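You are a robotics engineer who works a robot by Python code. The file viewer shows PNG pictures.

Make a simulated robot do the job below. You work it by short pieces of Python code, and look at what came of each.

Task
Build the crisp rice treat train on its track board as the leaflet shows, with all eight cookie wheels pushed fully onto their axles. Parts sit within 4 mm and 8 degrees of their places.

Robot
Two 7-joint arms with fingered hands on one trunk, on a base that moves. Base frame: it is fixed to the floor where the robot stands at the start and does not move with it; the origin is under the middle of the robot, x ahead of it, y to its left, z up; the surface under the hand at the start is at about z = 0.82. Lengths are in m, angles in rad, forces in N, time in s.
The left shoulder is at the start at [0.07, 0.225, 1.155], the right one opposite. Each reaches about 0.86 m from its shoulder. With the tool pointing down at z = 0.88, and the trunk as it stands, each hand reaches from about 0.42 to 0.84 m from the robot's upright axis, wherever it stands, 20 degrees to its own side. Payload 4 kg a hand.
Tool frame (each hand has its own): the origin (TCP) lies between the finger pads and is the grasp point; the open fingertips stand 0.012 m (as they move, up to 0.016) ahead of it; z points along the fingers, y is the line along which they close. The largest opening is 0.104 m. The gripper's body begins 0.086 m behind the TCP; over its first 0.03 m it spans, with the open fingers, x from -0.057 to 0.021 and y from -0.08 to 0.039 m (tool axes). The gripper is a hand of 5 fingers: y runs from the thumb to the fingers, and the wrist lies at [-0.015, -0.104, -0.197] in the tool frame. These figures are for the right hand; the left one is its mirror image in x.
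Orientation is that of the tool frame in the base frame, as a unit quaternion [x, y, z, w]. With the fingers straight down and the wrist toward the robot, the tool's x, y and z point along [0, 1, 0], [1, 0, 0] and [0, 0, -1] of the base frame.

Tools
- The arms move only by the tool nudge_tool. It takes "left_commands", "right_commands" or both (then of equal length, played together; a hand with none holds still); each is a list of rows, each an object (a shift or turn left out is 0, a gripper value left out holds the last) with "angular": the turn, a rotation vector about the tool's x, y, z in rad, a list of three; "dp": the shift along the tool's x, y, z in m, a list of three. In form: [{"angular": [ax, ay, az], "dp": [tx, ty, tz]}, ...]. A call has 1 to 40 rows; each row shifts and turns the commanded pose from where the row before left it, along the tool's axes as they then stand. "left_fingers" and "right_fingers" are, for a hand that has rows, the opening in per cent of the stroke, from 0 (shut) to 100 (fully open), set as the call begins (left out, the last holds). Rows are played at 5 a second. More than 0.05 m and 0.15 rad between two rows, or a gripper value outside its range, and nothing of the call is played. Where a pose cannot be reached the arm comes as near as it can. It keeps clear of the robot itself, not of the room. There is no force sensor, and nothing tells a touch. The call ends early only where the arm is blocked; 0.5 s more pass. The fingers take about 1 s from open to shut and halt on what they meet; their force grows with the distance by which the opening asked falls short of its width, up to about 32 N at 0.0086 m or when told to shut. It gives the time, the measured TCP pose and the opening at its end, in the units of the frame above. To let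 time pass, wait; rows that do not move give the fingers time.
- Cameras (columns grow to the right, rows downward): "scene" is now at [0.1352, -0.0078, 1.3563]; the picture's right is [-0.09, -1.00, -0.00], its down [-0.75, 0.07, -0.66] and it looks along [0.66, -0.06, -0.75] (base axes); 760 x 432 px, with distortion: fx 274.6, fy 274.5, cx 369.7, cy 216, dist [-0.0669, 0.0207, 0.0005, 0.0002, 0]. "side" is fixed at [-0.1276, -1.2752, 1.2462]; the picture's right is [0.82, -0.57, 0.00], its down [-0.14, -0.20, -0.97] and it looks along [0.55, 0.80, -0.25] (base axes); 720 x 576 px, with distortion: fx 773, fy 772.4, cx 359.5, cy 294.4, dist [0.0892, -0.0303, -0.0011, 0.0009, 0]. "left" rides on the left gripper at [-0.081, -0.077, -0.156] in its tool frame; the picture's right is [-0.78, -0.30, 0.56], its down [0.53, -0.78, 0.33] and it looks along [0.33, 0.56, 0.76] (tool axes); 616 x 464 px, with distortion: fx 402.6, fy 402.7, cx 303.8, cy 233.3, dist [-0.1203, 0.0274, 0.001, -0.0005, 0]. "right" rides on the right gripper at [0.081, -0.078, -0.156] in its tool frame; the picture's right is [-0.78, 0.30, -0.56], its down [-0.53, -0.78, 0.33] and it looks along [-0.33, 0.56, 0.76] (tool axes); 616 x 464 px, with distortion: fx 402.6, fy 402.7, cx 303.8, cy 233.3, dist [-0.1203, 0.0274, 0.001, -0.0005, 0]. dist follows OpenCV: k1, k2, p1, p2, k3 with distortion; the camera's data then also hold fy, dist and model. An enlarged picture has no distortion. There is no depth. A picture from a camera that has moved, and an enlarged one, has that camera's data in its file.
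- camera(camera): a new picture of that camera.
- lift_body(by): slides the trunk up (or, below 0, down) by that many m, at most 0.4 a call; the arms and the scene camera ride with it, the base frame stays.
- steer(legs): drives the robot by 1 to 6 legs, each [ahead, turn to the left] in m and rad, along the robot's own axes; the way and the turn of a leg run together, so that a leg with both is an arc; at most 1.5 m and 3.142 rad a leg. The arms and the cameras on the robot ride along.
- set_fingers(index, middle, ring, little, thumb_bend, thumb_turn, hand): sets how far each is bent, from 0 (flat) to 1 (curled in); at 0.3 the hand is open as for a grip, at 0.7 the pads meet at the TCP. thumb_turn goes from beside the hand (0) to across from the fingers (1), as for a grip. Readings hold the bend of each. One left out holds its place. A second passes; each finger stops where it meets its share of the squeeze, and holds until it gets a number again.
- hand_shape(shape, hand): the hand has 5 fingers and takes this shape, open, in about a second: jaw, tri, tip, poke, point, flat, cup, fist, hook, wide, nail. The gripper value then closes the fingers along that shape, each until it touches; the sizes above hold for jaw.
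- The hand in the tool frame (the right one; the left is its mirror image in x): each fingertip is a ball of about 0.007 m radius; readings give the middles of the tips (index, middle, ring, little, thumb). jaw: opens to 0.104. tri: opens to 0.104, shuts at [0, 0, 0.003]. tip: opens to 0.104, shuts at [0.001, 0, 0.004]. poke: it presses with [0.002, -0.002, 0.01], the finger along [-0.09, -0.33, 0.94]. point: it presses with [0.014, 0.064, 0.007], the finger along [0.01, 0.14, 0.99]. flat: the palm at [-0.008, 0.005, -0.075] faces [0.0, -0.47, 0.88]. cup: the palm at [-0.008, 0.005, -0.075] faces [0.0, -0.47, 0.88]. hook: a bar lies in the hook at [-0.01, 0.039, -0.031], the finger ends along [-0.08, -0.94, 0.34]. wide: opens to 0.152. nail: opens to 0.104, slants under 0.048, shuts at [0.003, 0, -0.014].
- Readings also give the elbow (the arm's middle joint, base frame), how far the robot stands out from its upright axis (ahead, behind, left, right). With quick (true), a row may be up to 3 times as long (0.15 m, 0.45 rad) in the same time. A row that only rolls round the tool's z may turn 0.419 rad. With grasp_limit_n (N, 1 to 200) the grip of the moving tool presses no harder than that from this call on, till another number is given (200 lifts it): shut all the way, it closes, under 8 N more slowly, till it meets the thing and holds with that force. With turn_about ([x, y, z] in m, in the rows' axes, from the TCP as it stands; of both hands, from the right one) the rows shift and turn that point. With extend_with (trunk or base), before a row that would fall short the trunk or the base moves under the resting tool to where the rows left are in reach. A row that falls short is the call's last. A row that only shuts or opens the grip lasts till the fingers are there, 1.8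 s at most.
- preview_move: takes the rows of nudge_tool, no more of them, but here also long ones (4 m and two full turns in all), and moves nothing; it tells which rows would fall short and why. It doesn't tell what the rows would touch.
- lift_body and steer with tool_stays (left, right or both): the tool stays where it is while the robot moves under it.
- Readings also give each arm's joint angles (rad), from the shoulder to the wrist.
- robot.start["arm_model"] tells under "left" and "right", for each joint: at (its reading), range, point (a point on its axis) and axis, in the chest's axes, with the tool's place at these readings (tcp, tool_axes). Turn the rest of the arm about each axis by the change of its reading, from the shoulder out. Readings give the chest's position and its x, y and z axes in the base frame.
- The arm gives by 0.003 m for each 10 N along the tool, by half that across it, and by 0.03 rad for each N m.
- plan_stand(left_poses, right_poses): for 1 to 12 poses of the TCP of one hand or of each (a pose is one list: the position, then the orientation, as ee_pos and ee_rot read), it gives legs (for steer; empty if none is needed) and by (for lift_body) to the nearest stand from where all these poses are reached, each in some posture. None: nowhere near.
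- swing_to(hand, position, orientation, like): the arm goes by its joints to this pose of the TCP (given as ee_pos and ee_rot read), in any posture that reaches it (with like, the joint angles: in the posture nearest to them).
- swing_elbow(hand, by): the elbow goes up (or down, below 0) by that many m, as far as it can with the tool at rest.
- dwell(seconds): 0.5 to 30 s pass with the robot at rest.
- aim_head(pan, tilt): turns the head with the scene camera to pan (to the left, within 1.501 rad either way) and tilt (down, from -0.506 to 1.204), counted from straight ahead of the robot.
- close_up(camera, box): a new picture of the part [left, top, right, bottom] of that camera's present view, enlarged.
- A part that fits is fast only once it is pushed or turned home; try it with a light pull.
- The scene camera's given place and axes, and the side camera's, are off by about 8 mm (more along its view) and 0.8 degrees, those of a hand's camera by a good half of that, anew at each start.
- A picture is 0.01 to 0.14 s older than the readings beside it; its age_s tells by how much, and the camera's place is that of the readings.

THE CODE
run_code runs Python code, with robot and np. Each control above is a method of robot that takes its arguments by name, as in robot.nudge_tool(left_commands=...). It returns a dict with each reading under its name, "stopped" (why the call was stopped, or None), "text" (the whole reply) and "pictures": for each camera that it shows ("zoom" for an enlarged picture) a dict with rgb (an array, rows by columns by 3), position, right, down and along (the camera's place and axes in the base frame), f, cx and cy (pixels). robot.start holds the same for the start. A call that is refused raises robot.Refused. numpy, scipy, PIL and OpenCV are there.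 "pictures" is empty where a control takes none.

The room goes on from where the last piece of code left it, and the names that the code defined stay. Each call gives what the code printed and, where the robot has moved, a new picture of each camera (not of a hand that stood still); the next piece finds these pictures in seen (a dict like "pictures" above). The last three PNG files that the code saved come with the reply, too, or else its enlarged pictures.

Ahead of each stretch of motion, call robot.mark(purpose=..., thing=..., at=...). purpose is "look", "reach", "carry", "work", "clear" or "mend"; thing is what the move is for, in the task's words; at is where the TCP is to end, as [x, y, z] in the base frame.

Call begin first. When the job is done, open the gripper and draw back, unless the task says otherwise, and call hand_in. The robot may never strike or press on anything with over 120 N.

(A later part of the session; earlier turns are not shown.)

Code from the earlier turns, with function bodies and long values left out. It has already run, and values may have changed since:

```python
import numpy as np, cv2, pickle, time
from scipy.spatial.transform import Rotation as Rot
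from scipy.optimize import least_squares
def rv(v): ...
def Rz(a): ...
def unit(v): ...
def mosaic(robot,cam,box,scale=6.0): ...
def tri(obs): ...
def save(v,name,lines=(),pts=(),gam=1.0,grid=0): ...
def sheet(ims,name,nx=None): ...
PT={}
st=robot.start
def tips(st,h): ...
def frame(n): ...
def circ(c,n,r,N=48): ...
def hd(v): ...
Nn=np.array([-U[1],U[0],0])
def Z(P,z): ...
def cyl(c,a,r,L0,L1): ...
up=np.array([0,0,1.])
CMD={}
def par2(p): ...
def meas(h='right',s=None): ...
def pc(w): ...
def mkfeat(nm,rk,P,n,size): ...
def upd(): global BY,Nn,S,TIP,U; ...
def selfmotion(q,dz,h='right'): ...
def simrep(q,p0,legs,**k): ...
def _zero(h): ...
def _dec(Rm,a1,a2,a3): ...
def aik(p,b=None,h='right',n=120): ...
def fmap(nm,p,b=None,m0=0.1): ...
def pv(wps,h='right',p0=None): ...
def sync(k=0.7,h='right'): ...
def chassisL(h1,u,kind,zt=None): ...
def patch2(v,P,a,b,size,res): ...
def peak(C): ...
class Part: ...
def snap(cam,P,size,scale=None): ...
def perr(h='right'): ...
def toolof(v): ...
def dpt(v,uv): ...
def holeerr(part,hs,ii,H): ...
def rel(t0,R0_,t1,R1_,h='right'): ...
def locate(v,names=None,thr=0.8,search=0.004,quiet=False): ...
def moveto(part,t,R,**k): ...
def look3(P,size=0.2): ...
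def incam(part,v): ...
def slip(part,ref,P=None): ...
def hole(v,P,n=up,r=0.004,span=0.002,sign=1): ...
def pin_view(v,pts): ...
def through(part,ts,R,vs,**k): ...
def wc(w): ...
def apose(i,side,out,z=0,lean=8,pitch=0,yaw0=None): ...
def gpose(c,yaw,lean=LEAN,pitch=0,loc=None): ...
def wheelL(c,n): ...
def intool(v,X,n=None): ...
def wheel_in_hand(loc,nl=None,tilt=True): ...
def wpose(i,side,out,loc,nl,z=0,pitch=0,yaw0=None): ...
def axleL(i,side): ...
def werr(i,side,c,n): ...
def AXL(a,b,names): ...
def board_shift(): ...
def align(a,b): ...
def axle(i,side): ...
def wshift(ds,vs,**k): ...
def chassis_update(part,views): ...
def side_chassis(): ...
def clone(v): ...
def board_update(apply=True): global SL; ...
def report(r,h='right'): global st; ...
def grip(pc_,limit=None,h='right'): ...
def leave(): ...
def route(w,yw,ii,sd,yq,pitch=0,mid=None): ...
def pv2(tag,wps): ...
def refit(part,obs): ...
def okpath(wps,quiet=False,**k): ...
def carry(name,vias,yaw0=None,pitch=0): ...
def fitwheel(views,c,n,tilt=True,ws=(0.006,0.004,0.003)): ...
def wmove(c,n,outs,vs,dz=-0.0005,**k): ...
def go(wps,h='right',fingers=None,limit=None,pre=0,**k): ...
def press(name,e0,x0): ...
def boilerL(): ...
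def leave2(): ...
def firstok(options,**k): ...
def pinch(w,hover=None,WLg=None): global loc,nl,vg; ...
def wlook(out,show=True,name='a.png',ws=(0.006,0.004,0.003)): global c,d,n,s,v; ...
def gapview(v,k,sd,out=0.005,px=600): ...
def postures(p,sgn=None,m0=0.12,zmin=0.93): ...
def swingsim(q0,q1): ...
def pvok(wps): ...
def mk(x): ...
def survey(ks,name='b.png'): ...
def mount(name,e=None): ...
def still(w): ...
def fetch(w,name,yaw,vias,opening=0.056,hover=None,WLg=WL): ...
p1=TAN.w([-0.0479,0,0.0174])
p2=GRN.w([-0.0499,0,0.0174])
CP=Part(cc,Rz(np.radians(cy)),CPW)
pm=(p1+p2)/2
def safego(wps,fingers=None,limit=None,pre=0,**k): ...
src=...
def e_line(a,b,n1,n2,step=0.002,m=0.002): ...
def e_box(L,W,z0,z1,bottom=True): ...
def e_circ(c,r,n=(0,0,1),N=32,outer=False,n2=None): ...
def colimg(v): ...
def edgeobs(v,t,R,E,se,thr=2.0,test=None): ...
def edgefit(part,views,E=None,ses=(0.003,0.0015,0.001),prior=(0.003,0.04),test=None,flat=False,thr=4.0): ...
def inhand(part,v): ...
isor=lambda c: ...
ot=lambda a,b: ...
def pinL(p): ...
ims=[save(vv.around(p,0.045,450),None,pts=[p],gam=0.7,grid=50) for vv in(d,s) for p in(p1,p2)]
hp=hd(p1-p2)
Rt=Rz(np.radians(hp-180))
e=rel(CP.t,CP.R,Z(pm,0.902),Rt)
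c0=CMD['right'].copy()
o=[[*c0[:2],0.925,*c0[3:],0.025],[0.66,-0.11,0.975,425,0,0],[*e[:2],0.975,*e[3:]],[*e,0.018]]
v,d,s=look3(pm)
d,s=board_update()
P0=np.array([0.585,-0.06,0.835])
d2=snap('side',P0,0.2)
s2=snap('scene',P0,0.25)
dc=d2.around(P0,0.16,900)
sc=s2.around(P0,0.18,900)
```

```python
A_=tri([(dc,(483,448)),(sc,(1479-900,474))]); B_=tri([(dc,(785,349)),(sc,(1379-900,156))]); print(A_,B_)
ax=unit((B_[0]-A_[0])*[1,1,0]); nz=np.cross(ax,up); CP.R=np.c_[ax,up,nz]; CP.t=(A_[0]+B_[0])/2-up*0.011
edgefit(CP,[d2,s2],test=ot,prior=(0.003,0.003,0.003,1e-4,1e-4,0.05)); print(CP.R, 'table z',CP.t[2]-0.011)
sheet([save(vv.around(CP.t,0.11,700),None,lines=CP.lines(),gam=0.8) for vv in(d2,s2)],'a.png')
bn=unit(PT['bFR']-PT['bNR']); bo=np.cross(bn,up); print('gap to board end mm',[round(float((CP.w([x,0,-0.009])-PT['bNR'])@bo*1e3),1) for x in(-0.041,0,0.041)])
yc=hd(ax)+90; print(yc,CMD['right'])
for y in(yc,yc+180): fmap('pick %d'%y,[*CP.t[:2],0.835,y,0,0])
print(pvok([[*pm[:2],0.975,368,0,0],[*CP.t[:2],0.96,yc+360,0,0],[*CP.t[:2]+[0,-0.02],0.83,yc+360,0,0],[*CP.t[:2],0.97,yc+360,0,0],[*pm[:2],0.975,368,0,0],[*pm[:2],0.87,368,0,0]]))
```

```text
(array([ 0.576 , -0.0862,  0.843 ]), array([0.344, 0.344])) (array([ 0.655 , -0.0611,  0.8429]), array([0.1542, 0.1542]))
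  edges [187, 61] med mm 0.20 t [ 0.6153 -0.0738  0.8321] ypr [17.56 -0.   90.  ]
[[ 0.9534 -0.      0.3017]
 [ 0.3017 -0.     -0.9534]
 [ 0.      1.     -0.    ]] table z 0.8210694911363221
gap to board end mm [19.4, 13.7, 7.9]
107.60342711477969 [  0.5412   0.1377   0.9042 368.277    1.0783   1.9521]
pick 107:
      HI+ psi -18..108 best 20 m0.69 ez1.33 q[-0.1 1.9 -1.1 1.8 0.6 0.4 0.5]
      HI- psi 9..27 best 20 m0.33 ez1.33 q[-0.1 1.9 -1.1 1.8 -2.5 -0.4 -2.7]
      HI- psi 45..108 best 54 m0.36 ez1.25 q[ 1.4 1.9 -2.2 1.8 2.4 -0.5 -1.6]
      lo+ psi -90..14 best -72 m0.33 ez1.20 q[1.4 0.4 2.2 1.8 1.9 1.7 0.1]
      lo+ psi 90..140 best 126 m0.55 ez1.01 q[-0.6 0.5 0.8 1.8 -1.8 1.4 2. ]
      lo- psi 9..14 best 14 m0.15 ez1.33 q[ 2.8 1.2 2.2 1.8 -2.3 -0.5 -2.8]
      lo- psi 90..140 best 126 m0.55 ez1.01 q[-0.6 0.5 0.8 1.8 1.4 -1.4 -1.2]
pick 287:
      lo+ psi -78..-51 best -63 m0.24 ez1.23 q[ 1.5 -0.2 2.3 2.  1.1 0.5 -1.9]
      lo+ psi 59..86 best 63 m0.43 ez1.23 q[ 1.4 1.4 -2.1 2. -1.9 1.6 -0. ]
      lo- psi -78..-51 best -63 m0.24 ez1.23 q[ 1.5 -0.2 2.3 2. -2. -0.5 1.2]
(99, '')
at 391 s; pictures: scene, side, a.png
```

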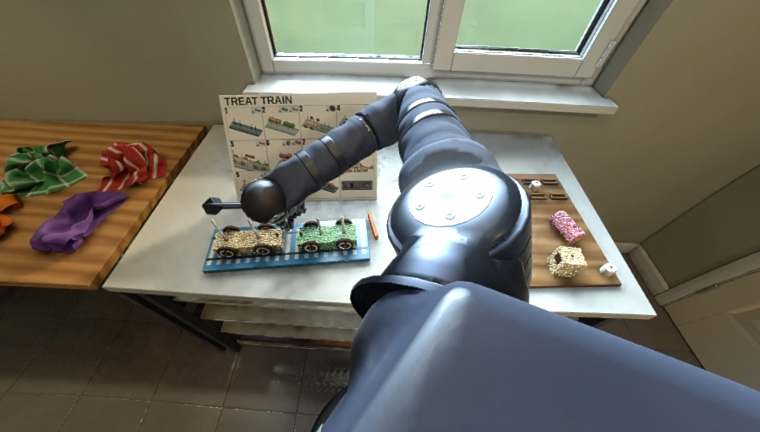

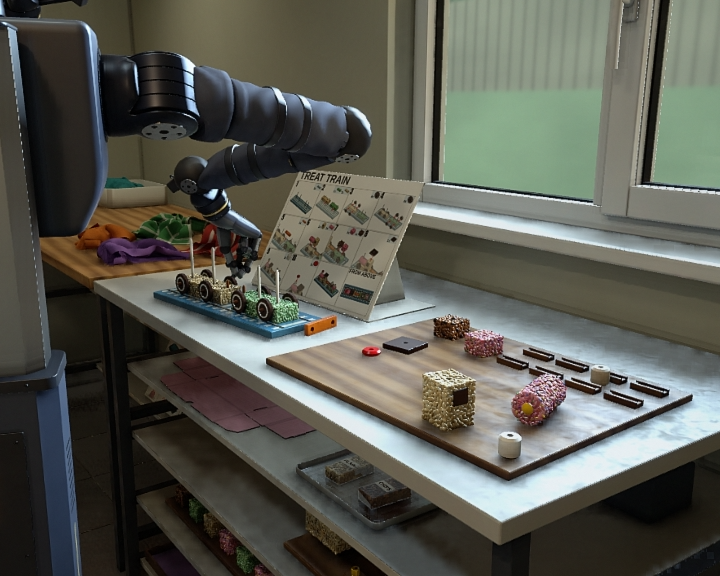

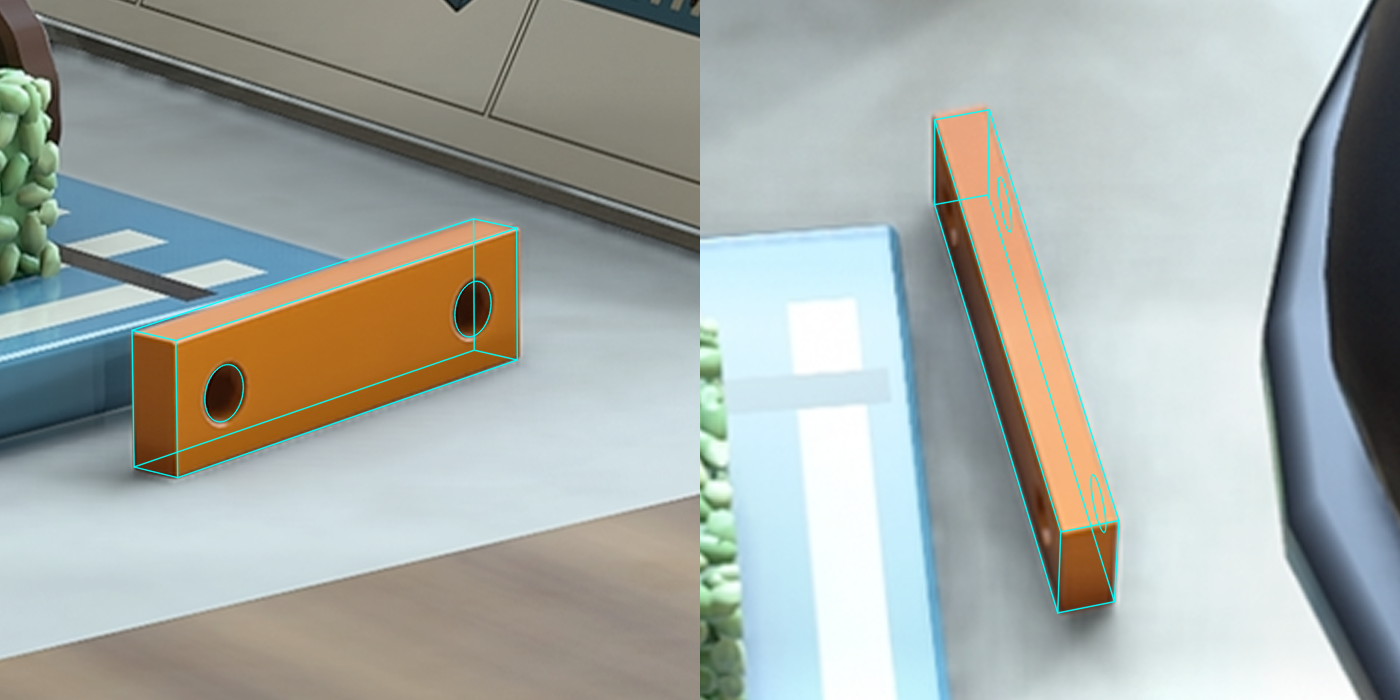

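```python
n_=CP.R[:,2].copy(); cb=CP.w([0,0,-0.009]); yc=hd(-n_)+360; print(yc)
hov=Z(cb+n_*0.030,0.905); robot.mark(purpose='mend',thing='orange coupling (dropped; lay it flat)',at=hov)
safego([[*CMD['right'][:2],0.972,*CMD['right'][3:],0.03],[0.605,-0.06,0.972,yc-12,0,0],[*hov,yc,0,0,0.03]],v=0.04,blend=0.04)
r=robot.hand_shape(shape='nail',hand='right'); report(r); print(r['right_fingertips'])
tp=Z(cb-n_*0.011,0.858); g=gpose(tp,yc,0,0,loc=np.array([0.0005,0.033,0.003]))
safego([[*g,0.012]],fingers=pc(0.052),pre=1); print(st['right_fingertips']); T=tips(st,'right'); print('index behind bar mm',(cb-T[0])@n_*1e3,'z',T[[0,4],2])
v=mosaic(robot,'right',[60,130,400,464],3); d=snap('side',cb+[0,0,0.03],0.16); s=snap('scene',cb+[0,0,0.02],0.2)
TL=lambda vv:[circ(t,unit(vv.pose()[0]-t),0.007) for t in T[[0,4]]]
sheet([save(vv.around(cb+[0,0,0.02]+n_*0.01,0.14,660),None,lines=CP.lines()+TL(vv),gam=0.8) for vv in(v,d,s)],'a.png')
```

```text
467.5617960883855
t397.2  [ 0.6202 -0.096   0.9068] err [-1.4 -2.2  1.8] rot 0.5 w 0.0002 q [-0.2  2.1 -1.2  1.9 -2.4 -0.6 -2.7] m0.29
t398.5  [ 0.6204 -0.0959  0.9069] err [-1.2 -2.1  1.9] rot 0.5 w 0.095 q [-0.2  2.1 -1.2  1.9 -2.4 -0.6 -2.7] m0.29
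[[0.0008, 0.0545, 0.0033], [-0.0091, -0.0046, -0.0452], [-0.025, -0.0068, -0.0581], [-0.036, -0.0094, -0.0638], [-0.0003, -0.0558, 0.0027]]
t401.2  [ 0.6196 -0.0877  0.8629] err [-0.1 -1.6  1.9] rot 0.5 w 0.0513 q [-0.2  2.  -1.1  1.8 -2.4 -0.6 -2.7] m0.28
[[0.0004, 0.0325, -0.0105], [-0.0101, -0.0031, -0.0465], [-0.0245, -0.0071, -0.0556], [-0.0364, -0.0082, -0.0611], [0.0, -0.0337, -0.012]]
index behind bar mm 8.899176909764495 z [0.8736 0.8747]
at 401 s; pictures: scene, right, side, a.png
```

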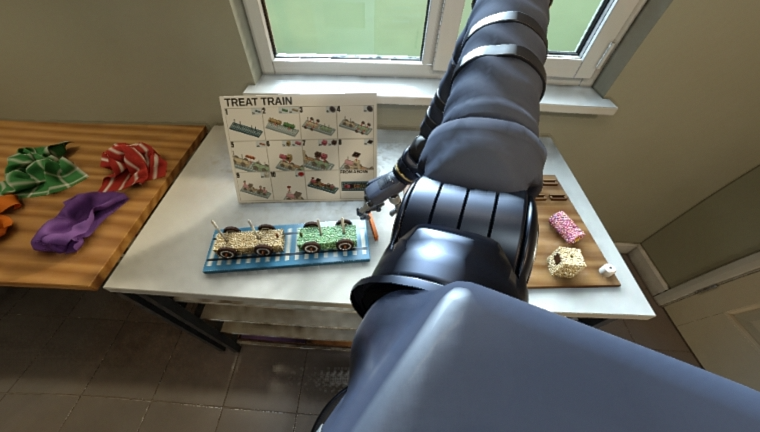

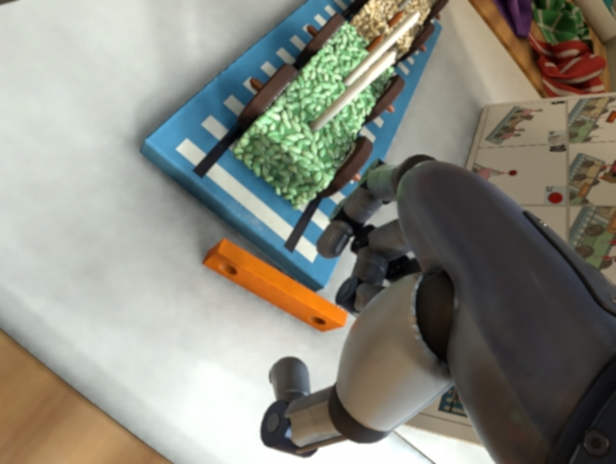

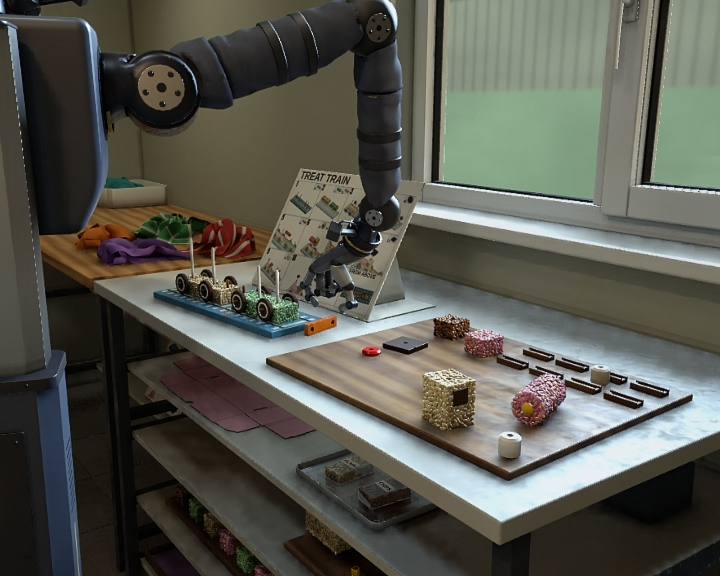

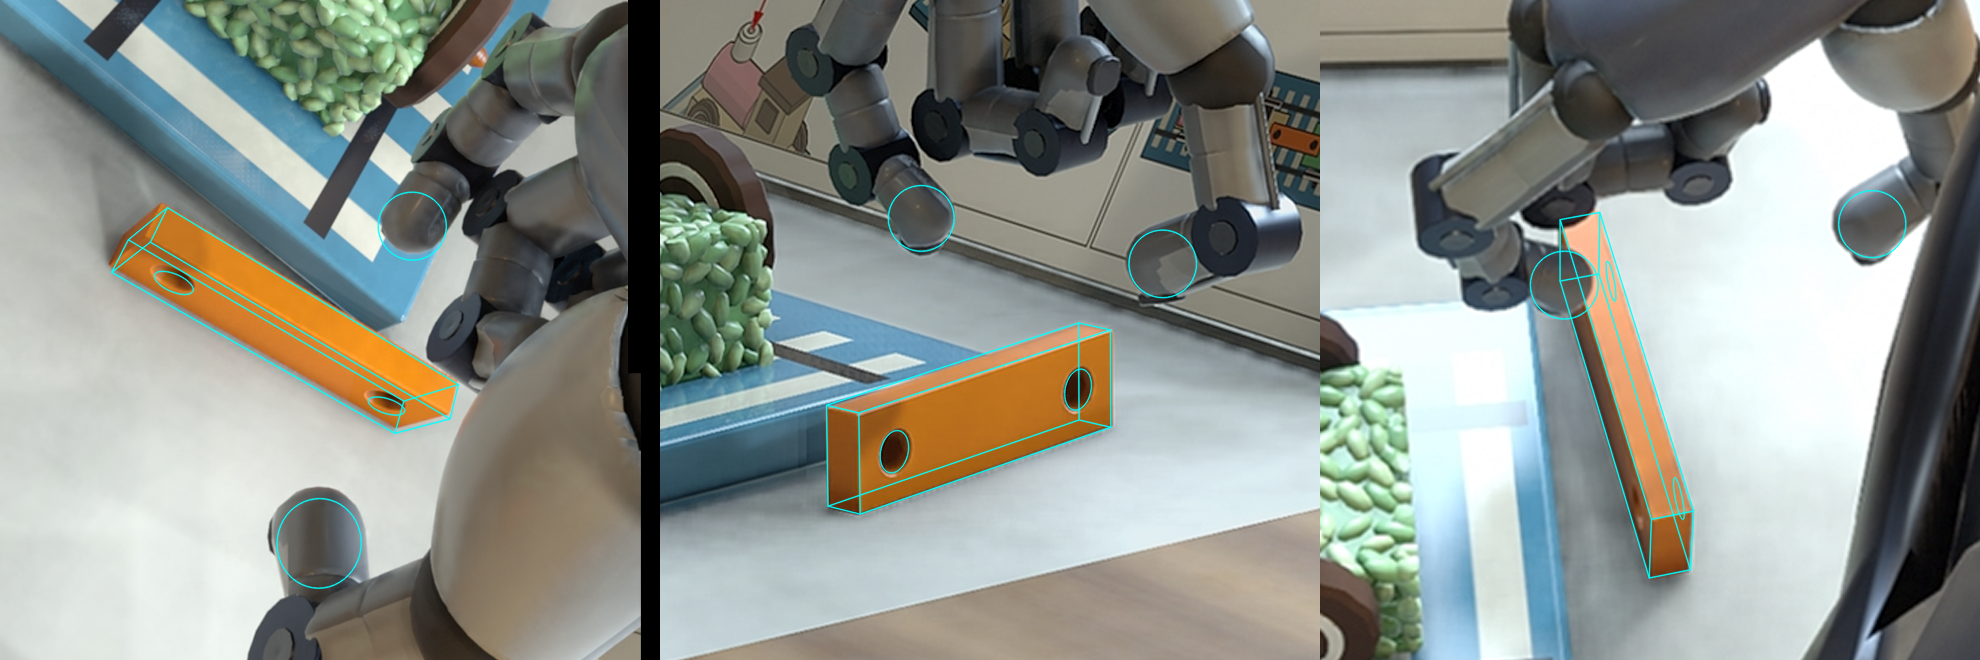

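```python
c0=CMD['right'].copy(); a=c0[:3]-n_*0.001+[0,0,-0.0265]
safego([[*a,*c0[3:],0.009],[*(a+n_*0.016+[0,0,-0.001]),*c0[3:],0.003]],blend=0.002,ease=False)
T=tips(st,'right'); print('index behind old face mm',(cb-T[0])@n_*1e3,'z',T[[0,4],2])
v=mosaic(robot,'right',[60,130,400,464],3); d=snap('side',cb+[0,0,0.02],0.16); s=snap('scene',cb+[0,0,0.02],0.2)
CP.t=Z(CP.t+n_*0.011,0.830); CP.R=Rz(np.radians(yc-450)); edgefit(CP,[v,d,s],test=ot,flat=True,ses=(0.005,0.003,0.0015,0.001))
sheet([save(vv.around(CP.t+[0,0,0.01],0.14,660),None,lines=CP.lines()+TL(vv),gam=0.8) for vv in(v,d,s)],'a.png')
print('gap to board end mm',[round(float((CP.w([x,0.011,0])-PT['bNR'])@bo*1e3),1) for x in(-0.041,0,0.041)])
```

```text
t403.4  [ 0.6242 -0.1009  0.8332] err [-0.  -0.5 -0.3] rot 0.5 w 0.0513 q [-0.2  1.9 -1.2  1.8 -2.4 -0.6 -2.8] m0.24
index behind old face mm -5.048383099580906 z [0.8438 0.845 ]
  edges [171, 205, 106] med mm 0.25 t [ 0.6179 -0.0813  0.83  ] ypr [17.55 -0.   -0.  ]
gap to board end mm [25.3, 19.5, 13.7]
at 403 s; pictures: scene, right, side, a.png
```

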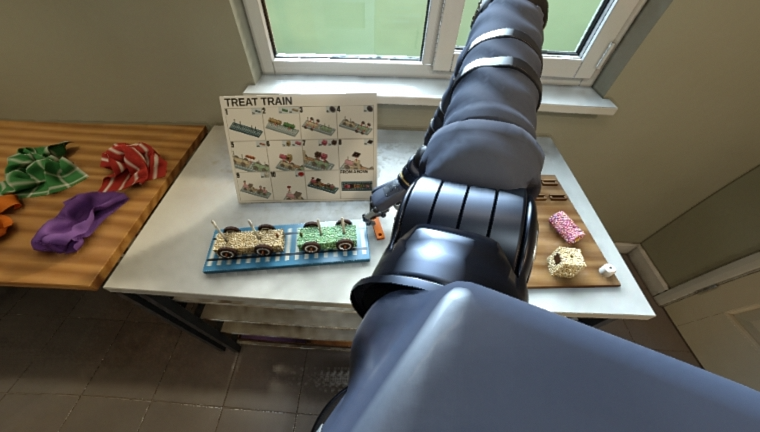

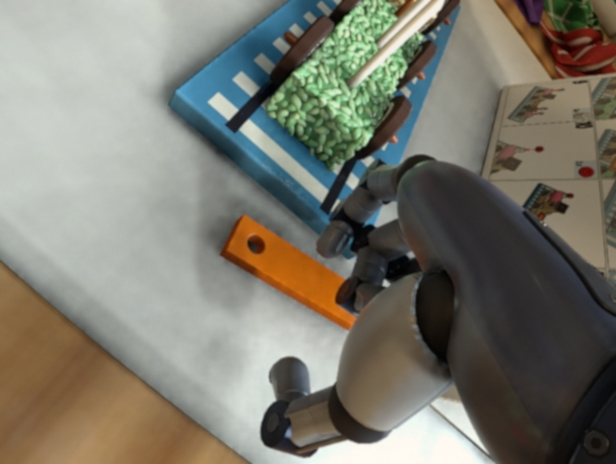

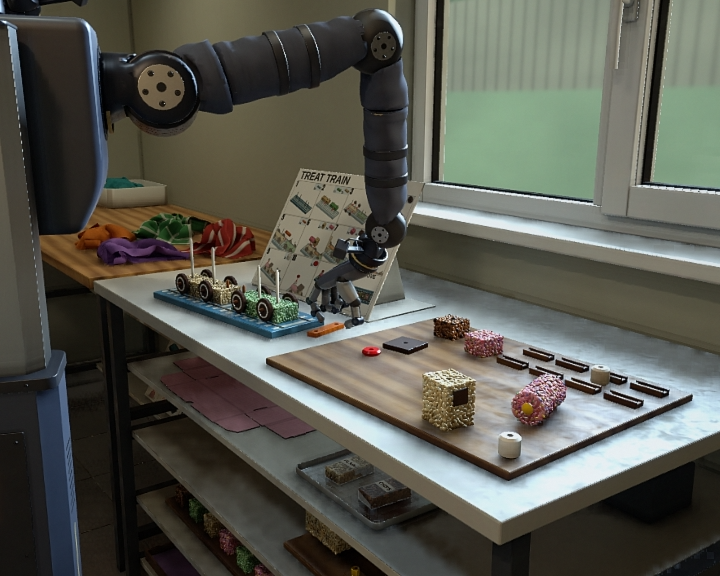

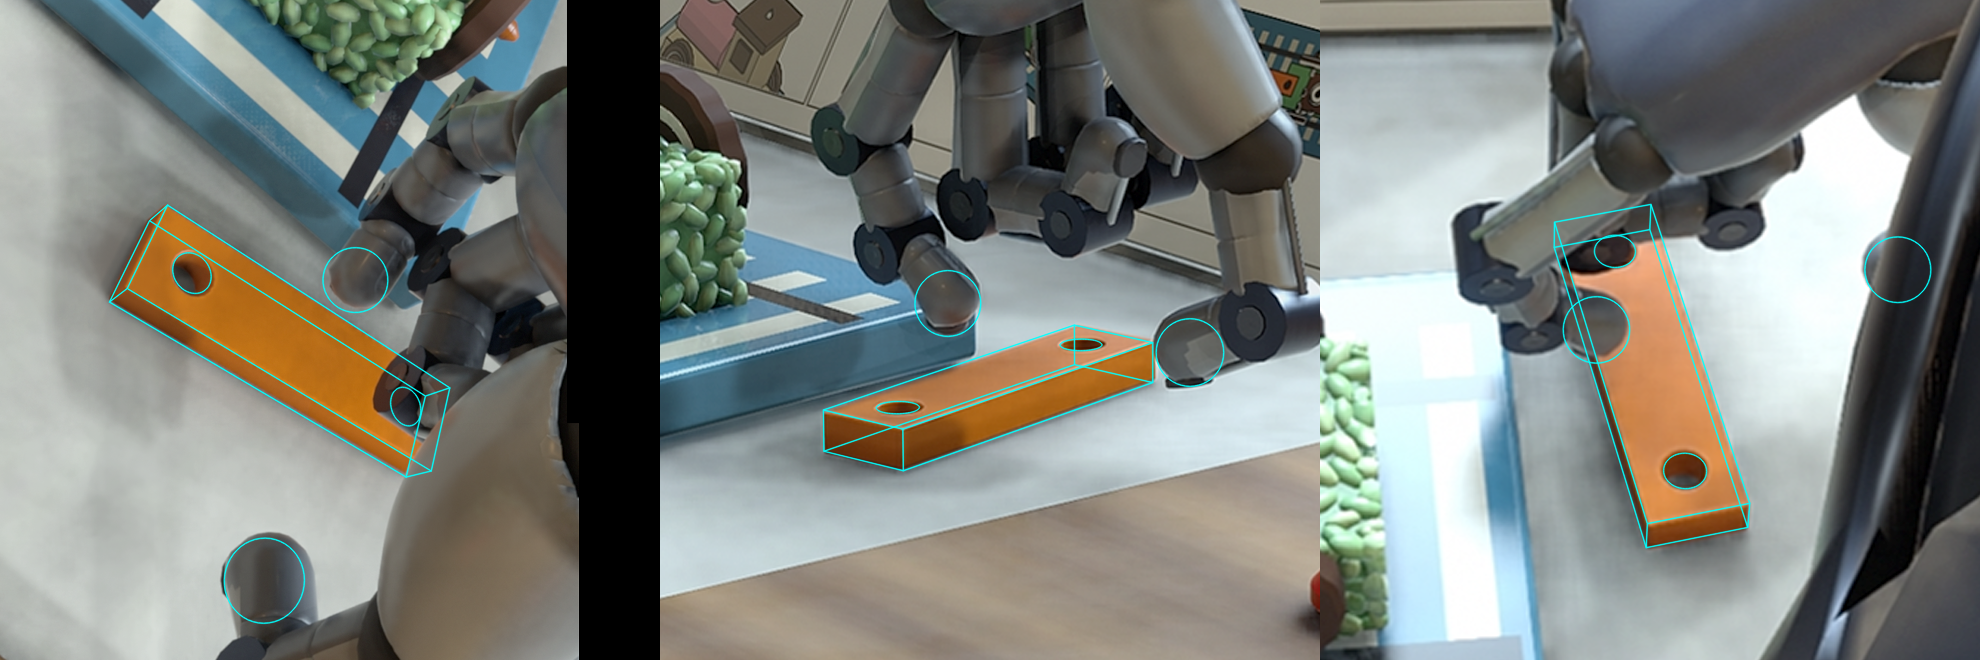

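```python
c0=CMD['right'].copy(); a=c0[:3]-n_*0.0038+[0,0,-0.0087]
safego([[*(a+[0,0,0.004]),*c0[3:],0.004],[*a,*c0[3:],0.004]],blend=0.001,ease=False)
safego([[*(a+n_*0.0115+[0,0,-0.0012]),*c0[3:],0.003]],fingers=pc(0.032),ease=False)
print(st['right_fingertips']); T=tips(st,'right'); print('z over table',(T[[0,4],2]-0.821)*1e3)
v=mosaic(robot,'right',[60,130,400,464],3); d=snap('side',cb+[0,0,0.02]+n_*0.03,0.16); s=snap('scene',cb+[0,0,0.02]+n_*0.03,0.2)
CP.t=CP.t+n_*0.021; edgefit(CP,[v,d],test=ot,flat=True,ses=(0.006,0.003,0.0015,0.001),prior=(0.01,0.2))
sheet([save(vv.around(CP.t+[0,0,0.01],0.14,660),None,lines=CP.lines()+TL(vv),gam=0.8) for vv in(v,d,s)],'a.png')
print('gap to board end mm',[round(float((CP.w([x,0.011,0])-PT['bNR'])@bo*1e3),1) for x in(-0.041,0,0.041)]); CP.hold()
```

```text
t404.4  [ 0.6227 -0.0984  0.8257] err [-0.4 -1.7  0.9] rot 0.6 w 0.0513 q [-0.2  1.9 -1.1  1.8 -2.4 -0.5 -2.8] m0.25
t405.7  [ 0.6261 -0.1096  0.8244] err [-0.4 -1.9  0.8] rot 0.3 w 0.0322 q [-0.2  1.9 -1.2  1.7 -2.4 -0.6 -2.8] m0.23
[[0.0012, 0.0218, -0.0156], [-0.0101, -0.0031, -0.0465], [-0.0249, -0.0072, -0.0563], [-0.0368, -0.0078, -0.0618], [0.0025, -0.0239, -0.0166]]
z over table [19.0942 19.9016]
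  edges [20, 95] med mm 0.65 t [ 0.6211 -0.1011  0.83  ] ypr [18.32 -0.   -0.  ]
gap to board end mm [45.9, 39.5, 33.2]
  in hand [ 2.2  9.6 -5.6]
at 406 s; pictures: scene, right, side, a.png
```

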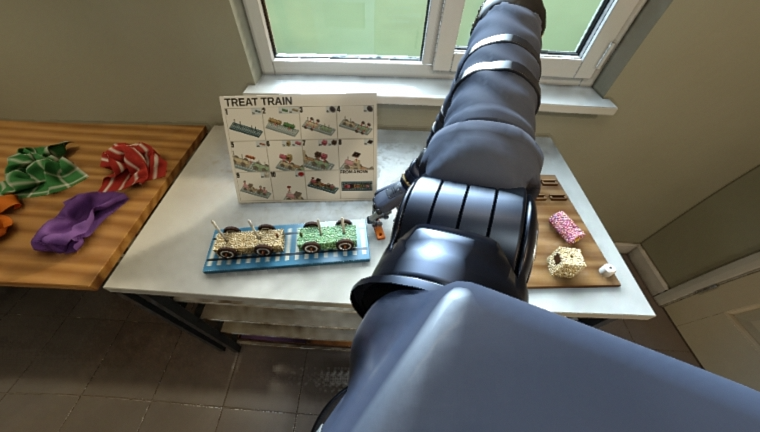

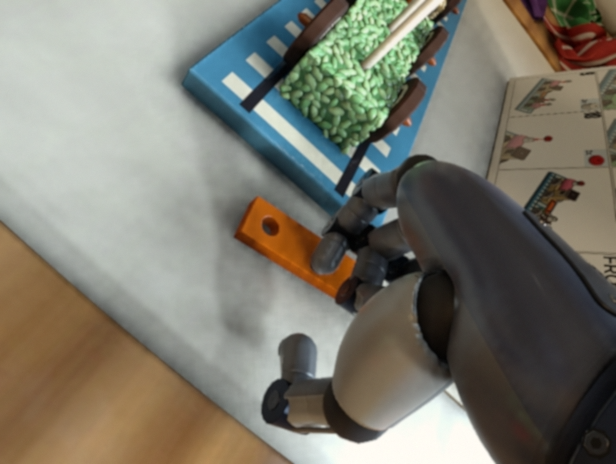

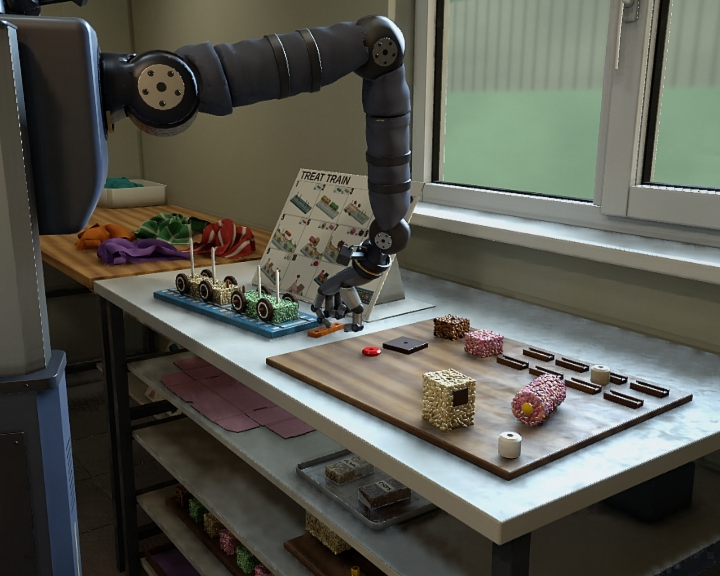

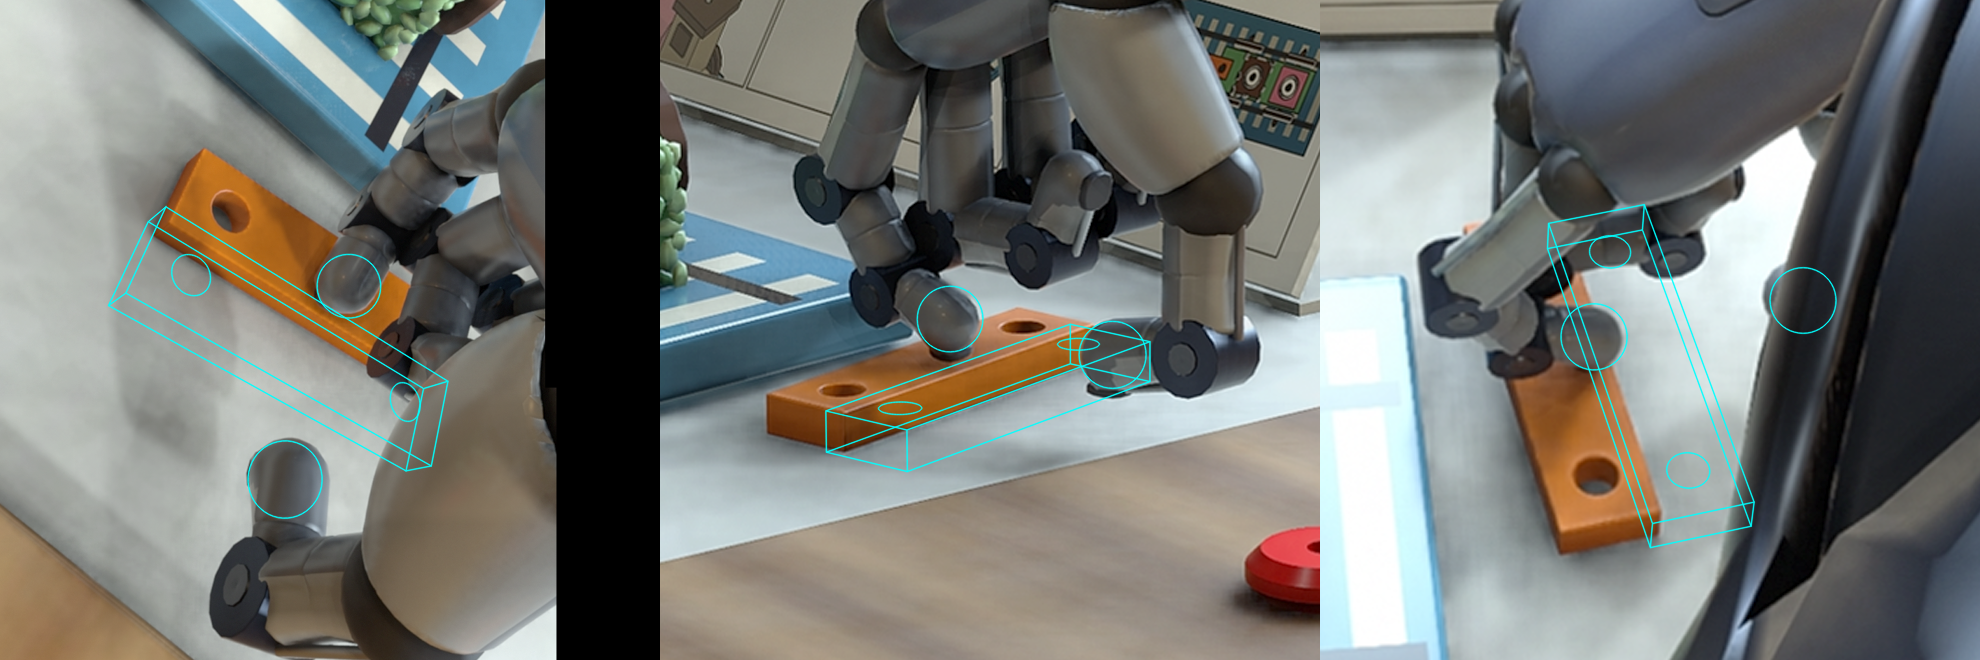

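```python
CP.t=np.array([0.6179,-0.0813,0.830]); CP.R=Rz(np.radians(17.55)); c0=CMD['right'].copy()
safego([[*(c0[:3]+[0,0,0.0065]-n_*0.003),*c0[3:],0.007],[*(a+[0,0,0.005]),*c0[3:],0.004],[*(a+[0,0,-0.0003]),*c0[3:],0.003],[*(a+n_*0.0205+[0,0,-0.0008]),*c0[3:],0.004]],fingers=pc(0.052),blend=0.001,ease=False)
print(st['right_fingertips']); T=tips(st,'right'); print('z over table',(T[[0,4],2]-0.821)*1e3)
v=mosaic(robot,'right',[60,130,400,464],3); d=snap('side',cb+[0,0,0.02]+n_*0.03,0.16); s=snap('scene',cb+[0,0,0.02]+n_*0.03,0.2)
CP.t=CP.t+n_*0.02; edgefit(CP,[v,d],test=ot,flat=True,ses=(0.004,0.003,0.0015,0.001),prior=(0.01,0.2))
sheet([save(vv.around(CP.t+[0,0,0.01],0.14,660),None,lines=CP.lines()+TL(vv),gam=0.8) for vv in(v,d,s)],'a.png')
print('gap to board end mm',[round(float((CP.w([x,0.011,0])-PT['bNR'])@bo*1e3),1) for x in(-0.041,0,0.041)]); CP.hold()
```

```text
t408.0  [ 0.629  -0.1179  0.8264] err [-0.2 -1.6  2.4] rot 0.5 w 0.0523 q [-0.2  1.9 -1.2  1.7 -2.4 -0.6 -2.8] m0.22
[[-0.0001, 0.0329, -0.0108], [-0.0101, -0.0031, -0.0465], [-0.0255, -0.0069, -0.0551], [-0.0358, -0.0075, -0.0621], [-0.0009, -0.0343, -0.012]]
z over table [16.4792 17.1052]
  edges [166, 202] med mm 0.28 t [ 0.621  -0.1006  0.83  ] ypr [11.84  0.   -0.  ]
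gap to board end mm [40.6, 38.9, 37.2]
  in hand [ 2.4 18.9 -3.4]
at 408 s; pictures: scene, right, side, a.png
```

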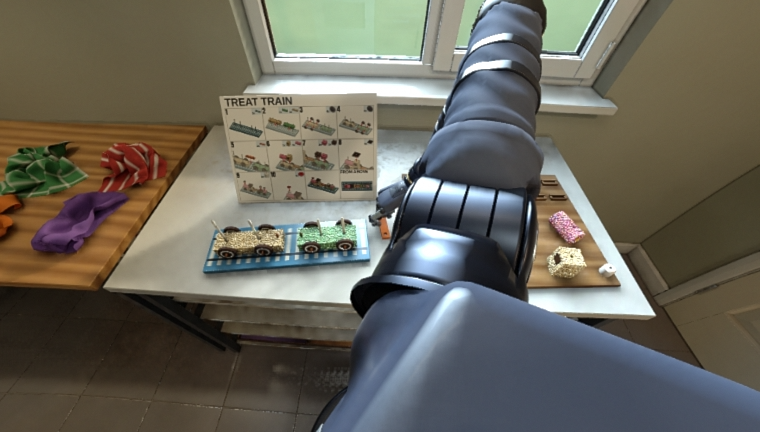

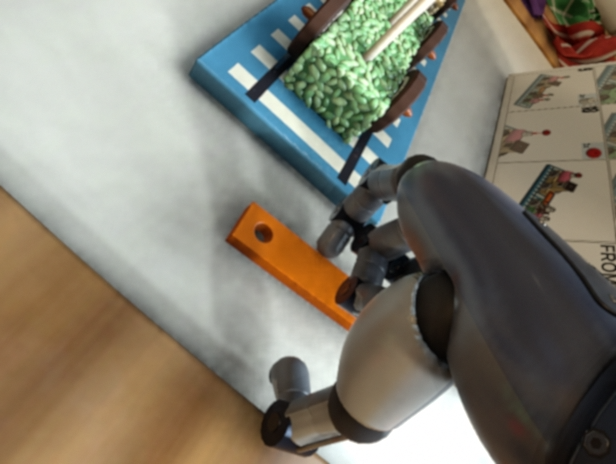

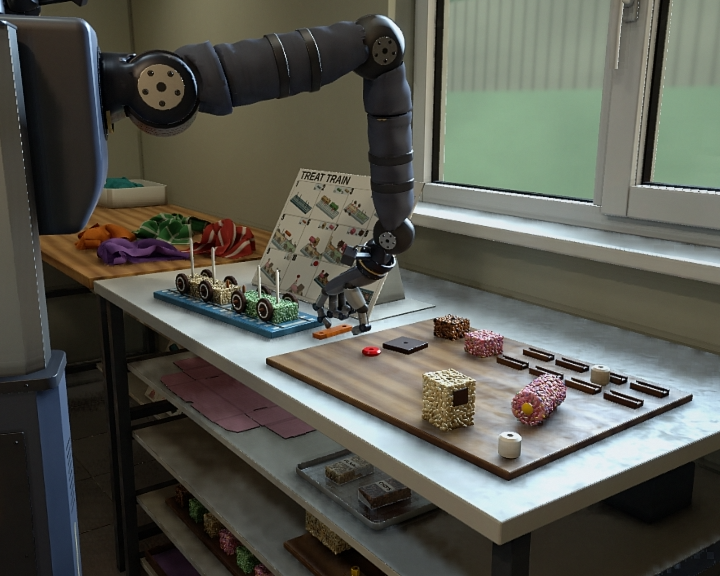

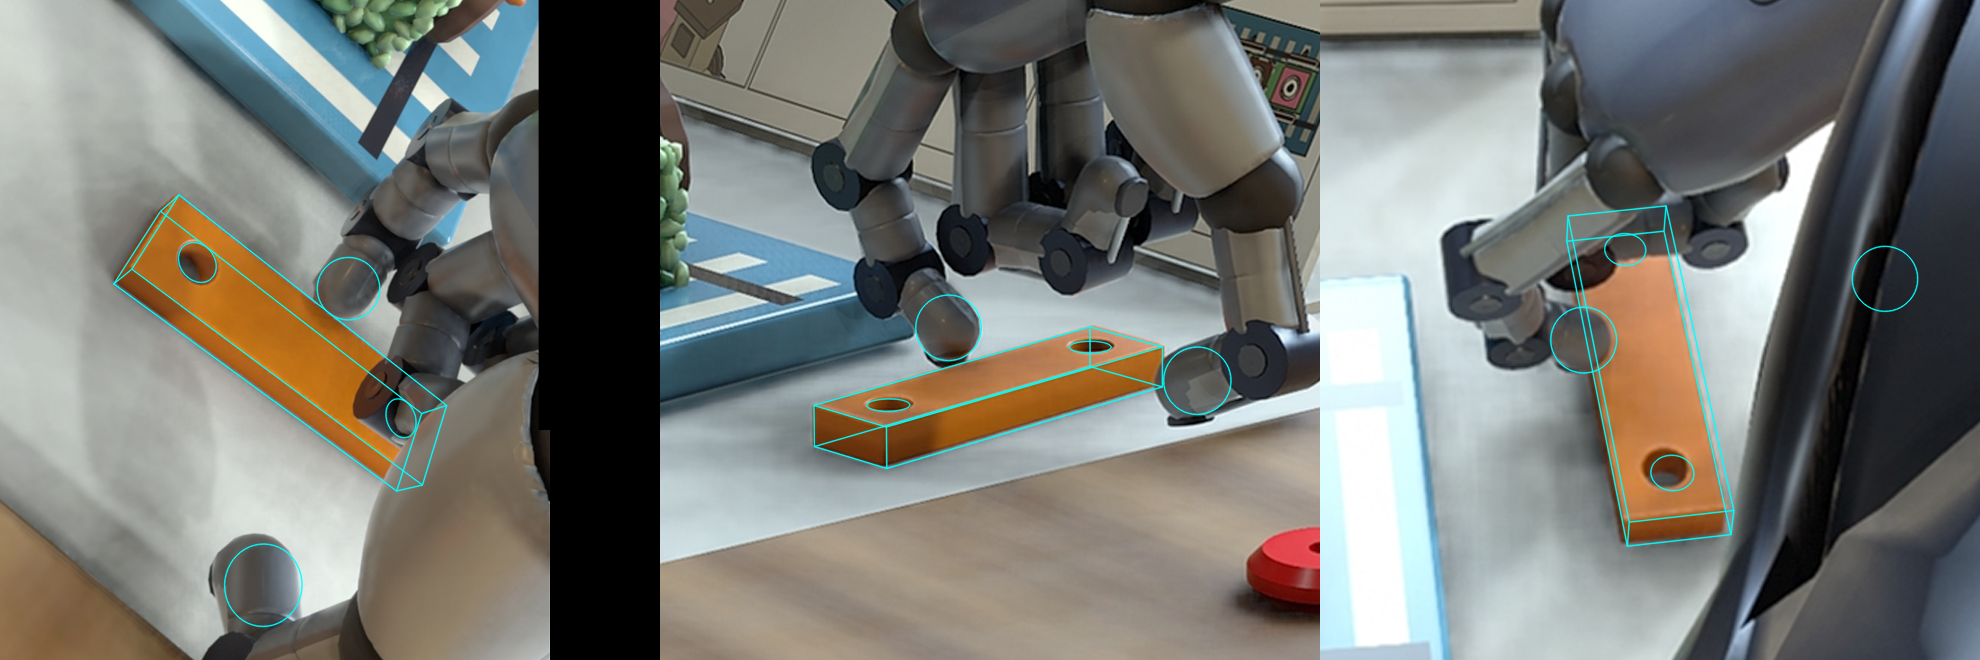

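```python
c0=CMD['right'].copy(); cy=hd(CP.R[:,0]); P,R=meas(); bias=np.array([-0.0003,-0.0014,0.0012])
g=np.array(gpose(CP.t,cy+450,0,0,loc=np.array([0.002,-0.0008,0]))); g[:2]-=bias[:2]
robot.mark(purpose='reach',thing='orange coupling',at=[*g[:2],0.814])
safego([[*(c0[:3]*0.3+0.7*Z(g[:3],c0[2]+0.001)),*(c0[3:]*0.3+0.7*g[3:]),0.007]],ease=False)
safego([[*g[:2],0.8215,*g[3:],0.004],[*g[:2],0.8155,*g[3:],0.004]],fingers=pc(0.031),ease=False,blend=0.002)
print(st['right_fingertips']); T=tips(st,'right'); print('z over table',(T[[0,4],2]-0.821)*1e3)
v=mosaic(robot,'right',[130,160,400,464],3.5); d=snap('side',CP.t+[0,0,0.02],0.16); s=snap('scene',CP.t+[0,0,0.02],0.2)
edgefit(CP,[v,d],test=ot,flat=True,prior=(0.01,0.2)); CP.hold()
sheet([save(vv.around(CP.t+[0,0,0.01],0.11,660),None,lines=CP.lines()+TL(vv),gam=0.7) for vv in(v,d,s)],'a.png')
```

```text
t408.7  [ 0.6232 -0.1052  0.8253] err [-1.8 -1.7  0.6] rot 0.4 w 0.0523 q [-0.2  1.9 -1.2  1.8 -2.3 -0.5 -2.8] m0.20
t410.0  [ 0.6231 -0.0995  0.8157] err [-0.  -1.5  0.2] rot 0.5 w 0.0337 q [-0.1  1.8 -1.2  1.8 -2.3 -0.5 -2.8] m0.19
[[0.0024, 0.0227, -0.0145], [-0.0101, -0.0031, -0.0465], [-0.0255, -0.0069, -0.0551], [-0.0358, -0.0075, -0.0621], [0.0009, -0.024, -0.0149]]
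z over table [9.3527 9.4493]
  edges [153, 160] med mm 0.19 t [ 0.6224 -0.0977  0.8292] ypr [11.98 -0.   -0.  ]
  in hand [  0.4   2.  -13.5]
at 410 s; pictures: scene, right, side, a.png
```

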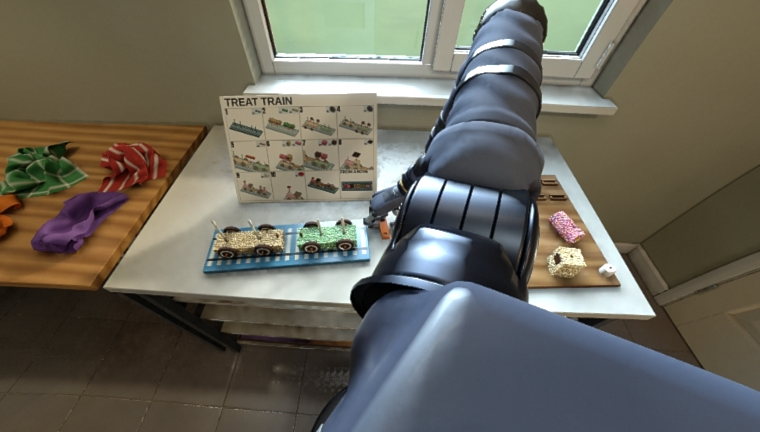

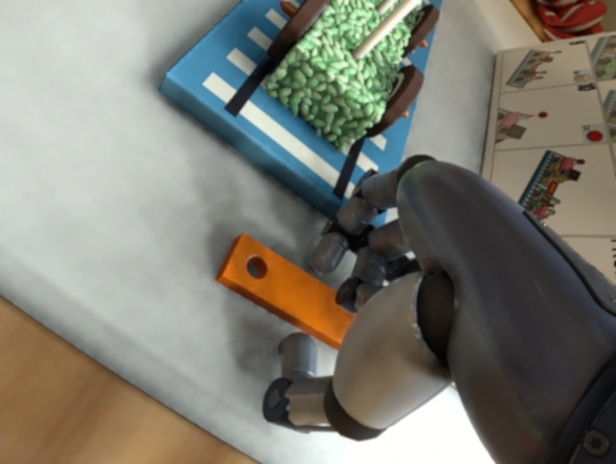

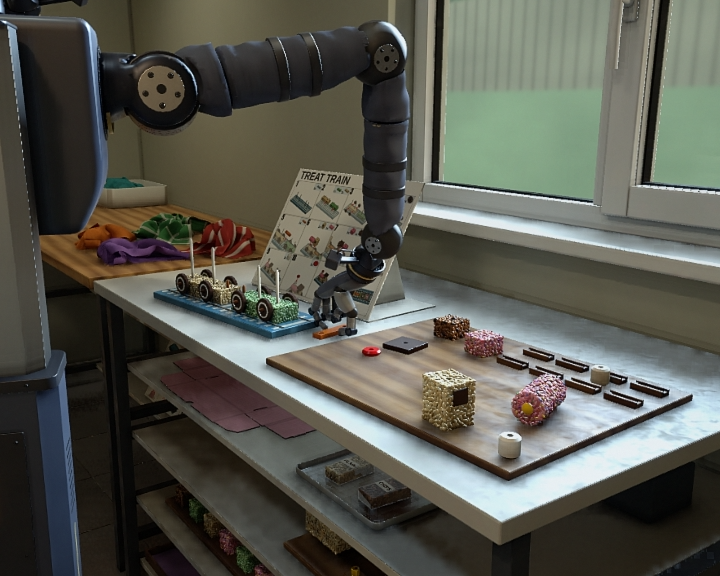

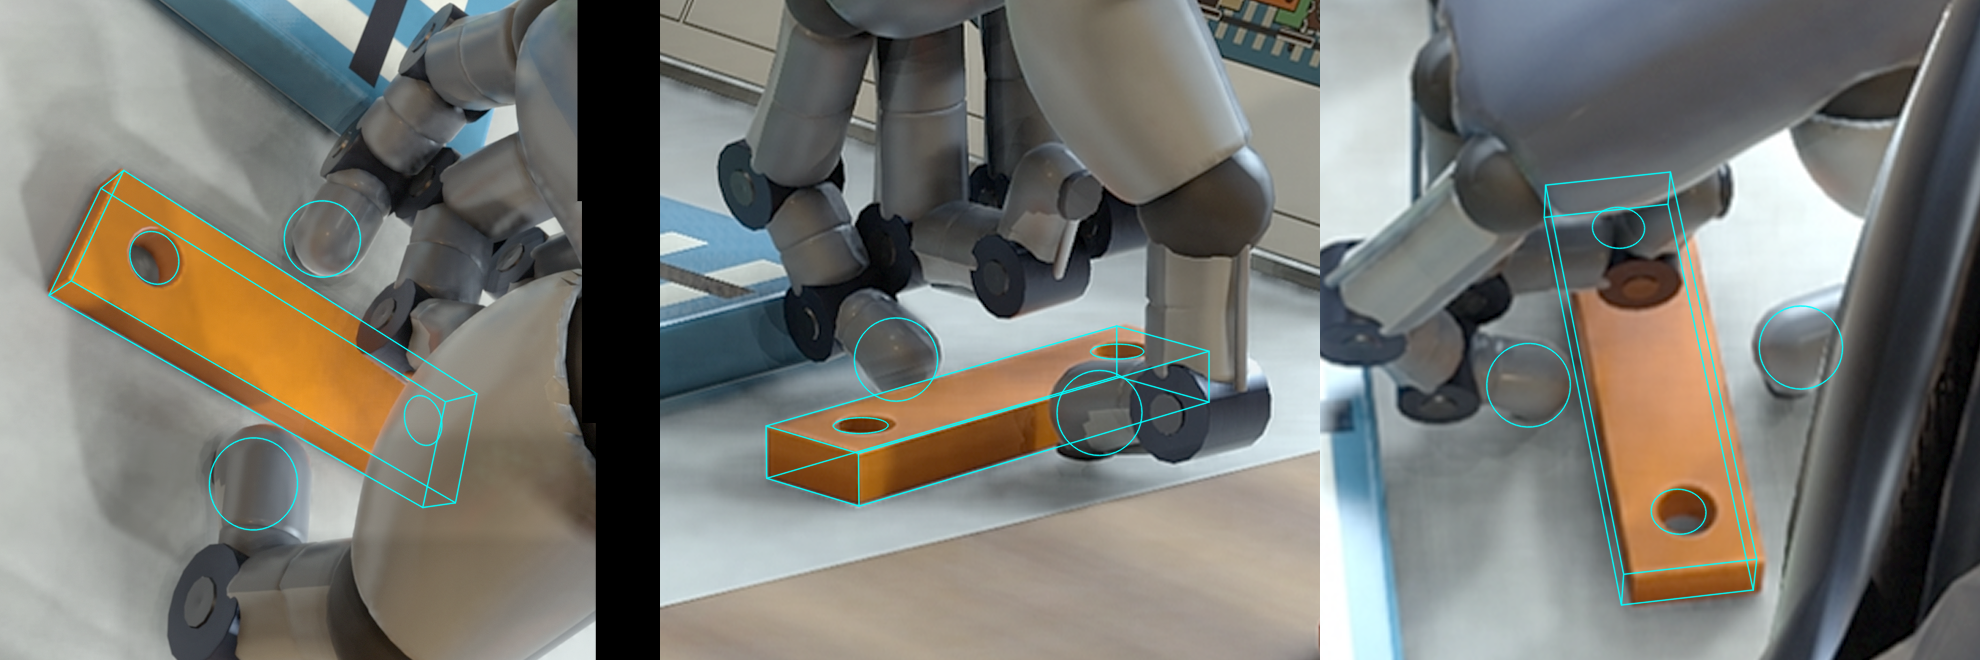

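```python
c0=CMD['right'].copy(); P,R=par2(c0)
go([[*(P+R@[-0.0012,0.001,0.0022]),*c0[3:]]]); print(st['right_fingertips'])
grip(0,5); print(st['right_fingertips']); T=tips(st,'right'); print('z over table',(T[[0,4],2]-0.821)*1e3)
v=mosaic(robot,'right',[130,160,400,464],3.5); d=snap('side',CP.t+[0,0,0.02],0.16)
edgefit(CP,[v,d],test=ot,prior=(0.003,0.1)); CP.hold()
im=[save(vv.around(CP.t+[0,0,0.005],0.1,800),None,lines=CP.lines()+TL(vv),gam=0.7) for vv in(v,d)]
assert 0.016<st['right_width']<0.024
robot.mark(purpose='carry',thing='orange coupling',at=[*pm[:2],0.862])
c0=CMD['right'].copy(); safego([[*(c0[:3]+[0.001,-0.003,0.028]),*c0[3:],0.008]]); print(st['right_fingertips']); T=tips(st,'right')
CP.ride(); v=mosaic(robot,'right',[130,160,400,464],3.5); d=snap('side',CP.t+[0,0,0.01],0.14); edgefit(CP,[v,d],test=ot,prior=(0.003,0.1)); CP.hold()
sheet(im+[save(vv.around(CP.t+[0,0,0.005],0.1,800),None,lines=CP.lines()+TL(vv),gam=0.7) for vv in(v,d)],'a.png',2)
```

```text
t410.7  [ 0.6237 -0.099   0.8137] err [-0.4 -2.2  0.4] rot 0.5 w 0.0303 q [-0.2  1.8 -1.2  1.8 -2.3 -0.5 -2.8] m0.19
[[0.0016, 0.022, -0.0141], [-0.0088, -0.0047, -0.0472], [-0.0254, -0.0071, -0.0557], [-0.0358, -0.0075, -0.0621], [0.0018, -0.0229, -0.0152]]
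t412.0  [ 0.6238 -0.0983  0.8138] err [-0.3 -1.5  0.5] rot 0.6 w 0.0171 q [-0.2  1.8 -1.2  1.8 -2.3 -0.5 -2.8] m0.20
[[0.0034, 0.0151, -0.0132], [-0.0079, -0.0038, -0.0526], [-0.0248, -0.0069, -0.0594], [-0.0362, -0.0078, -0.066], [0.0013, -0.0184, -0.0155]]
z over table [6.1174 8.1848]
  edges [142, 111] med mm 0.19 t [ 0.6203 -0.0971  0.8285] ypr [13.45  2.15 -0.16]
  in hand [  3.2   2.  -14.7]
t413.5  [ 0.6256 -0.1002  0.8413] err [ 0.5 -0.4  0. ] rot 0.5 w 0.0171 q [-0.1  1.9 -1.2  1.8 -2.3 -0.5 -2.8] m0.21
[[0.0029, 0.016, -0.0127], [-0.0085, -0.0032, -0.0569], [-0.0259, -0.0059, -0.0637], [-0.0372, -0.0063, -0.0692], [0.0018, -0.0169, -0.0146]]
  edges [136, 137] med mm 0.15 t [ 0.6231 -0.1009  0.8578] ypr [12.49 -0.34 -1.15]
  in hand [  2.7  -0.  -16.4]
at 413 s; pictures: scene, right, side, a.png
```

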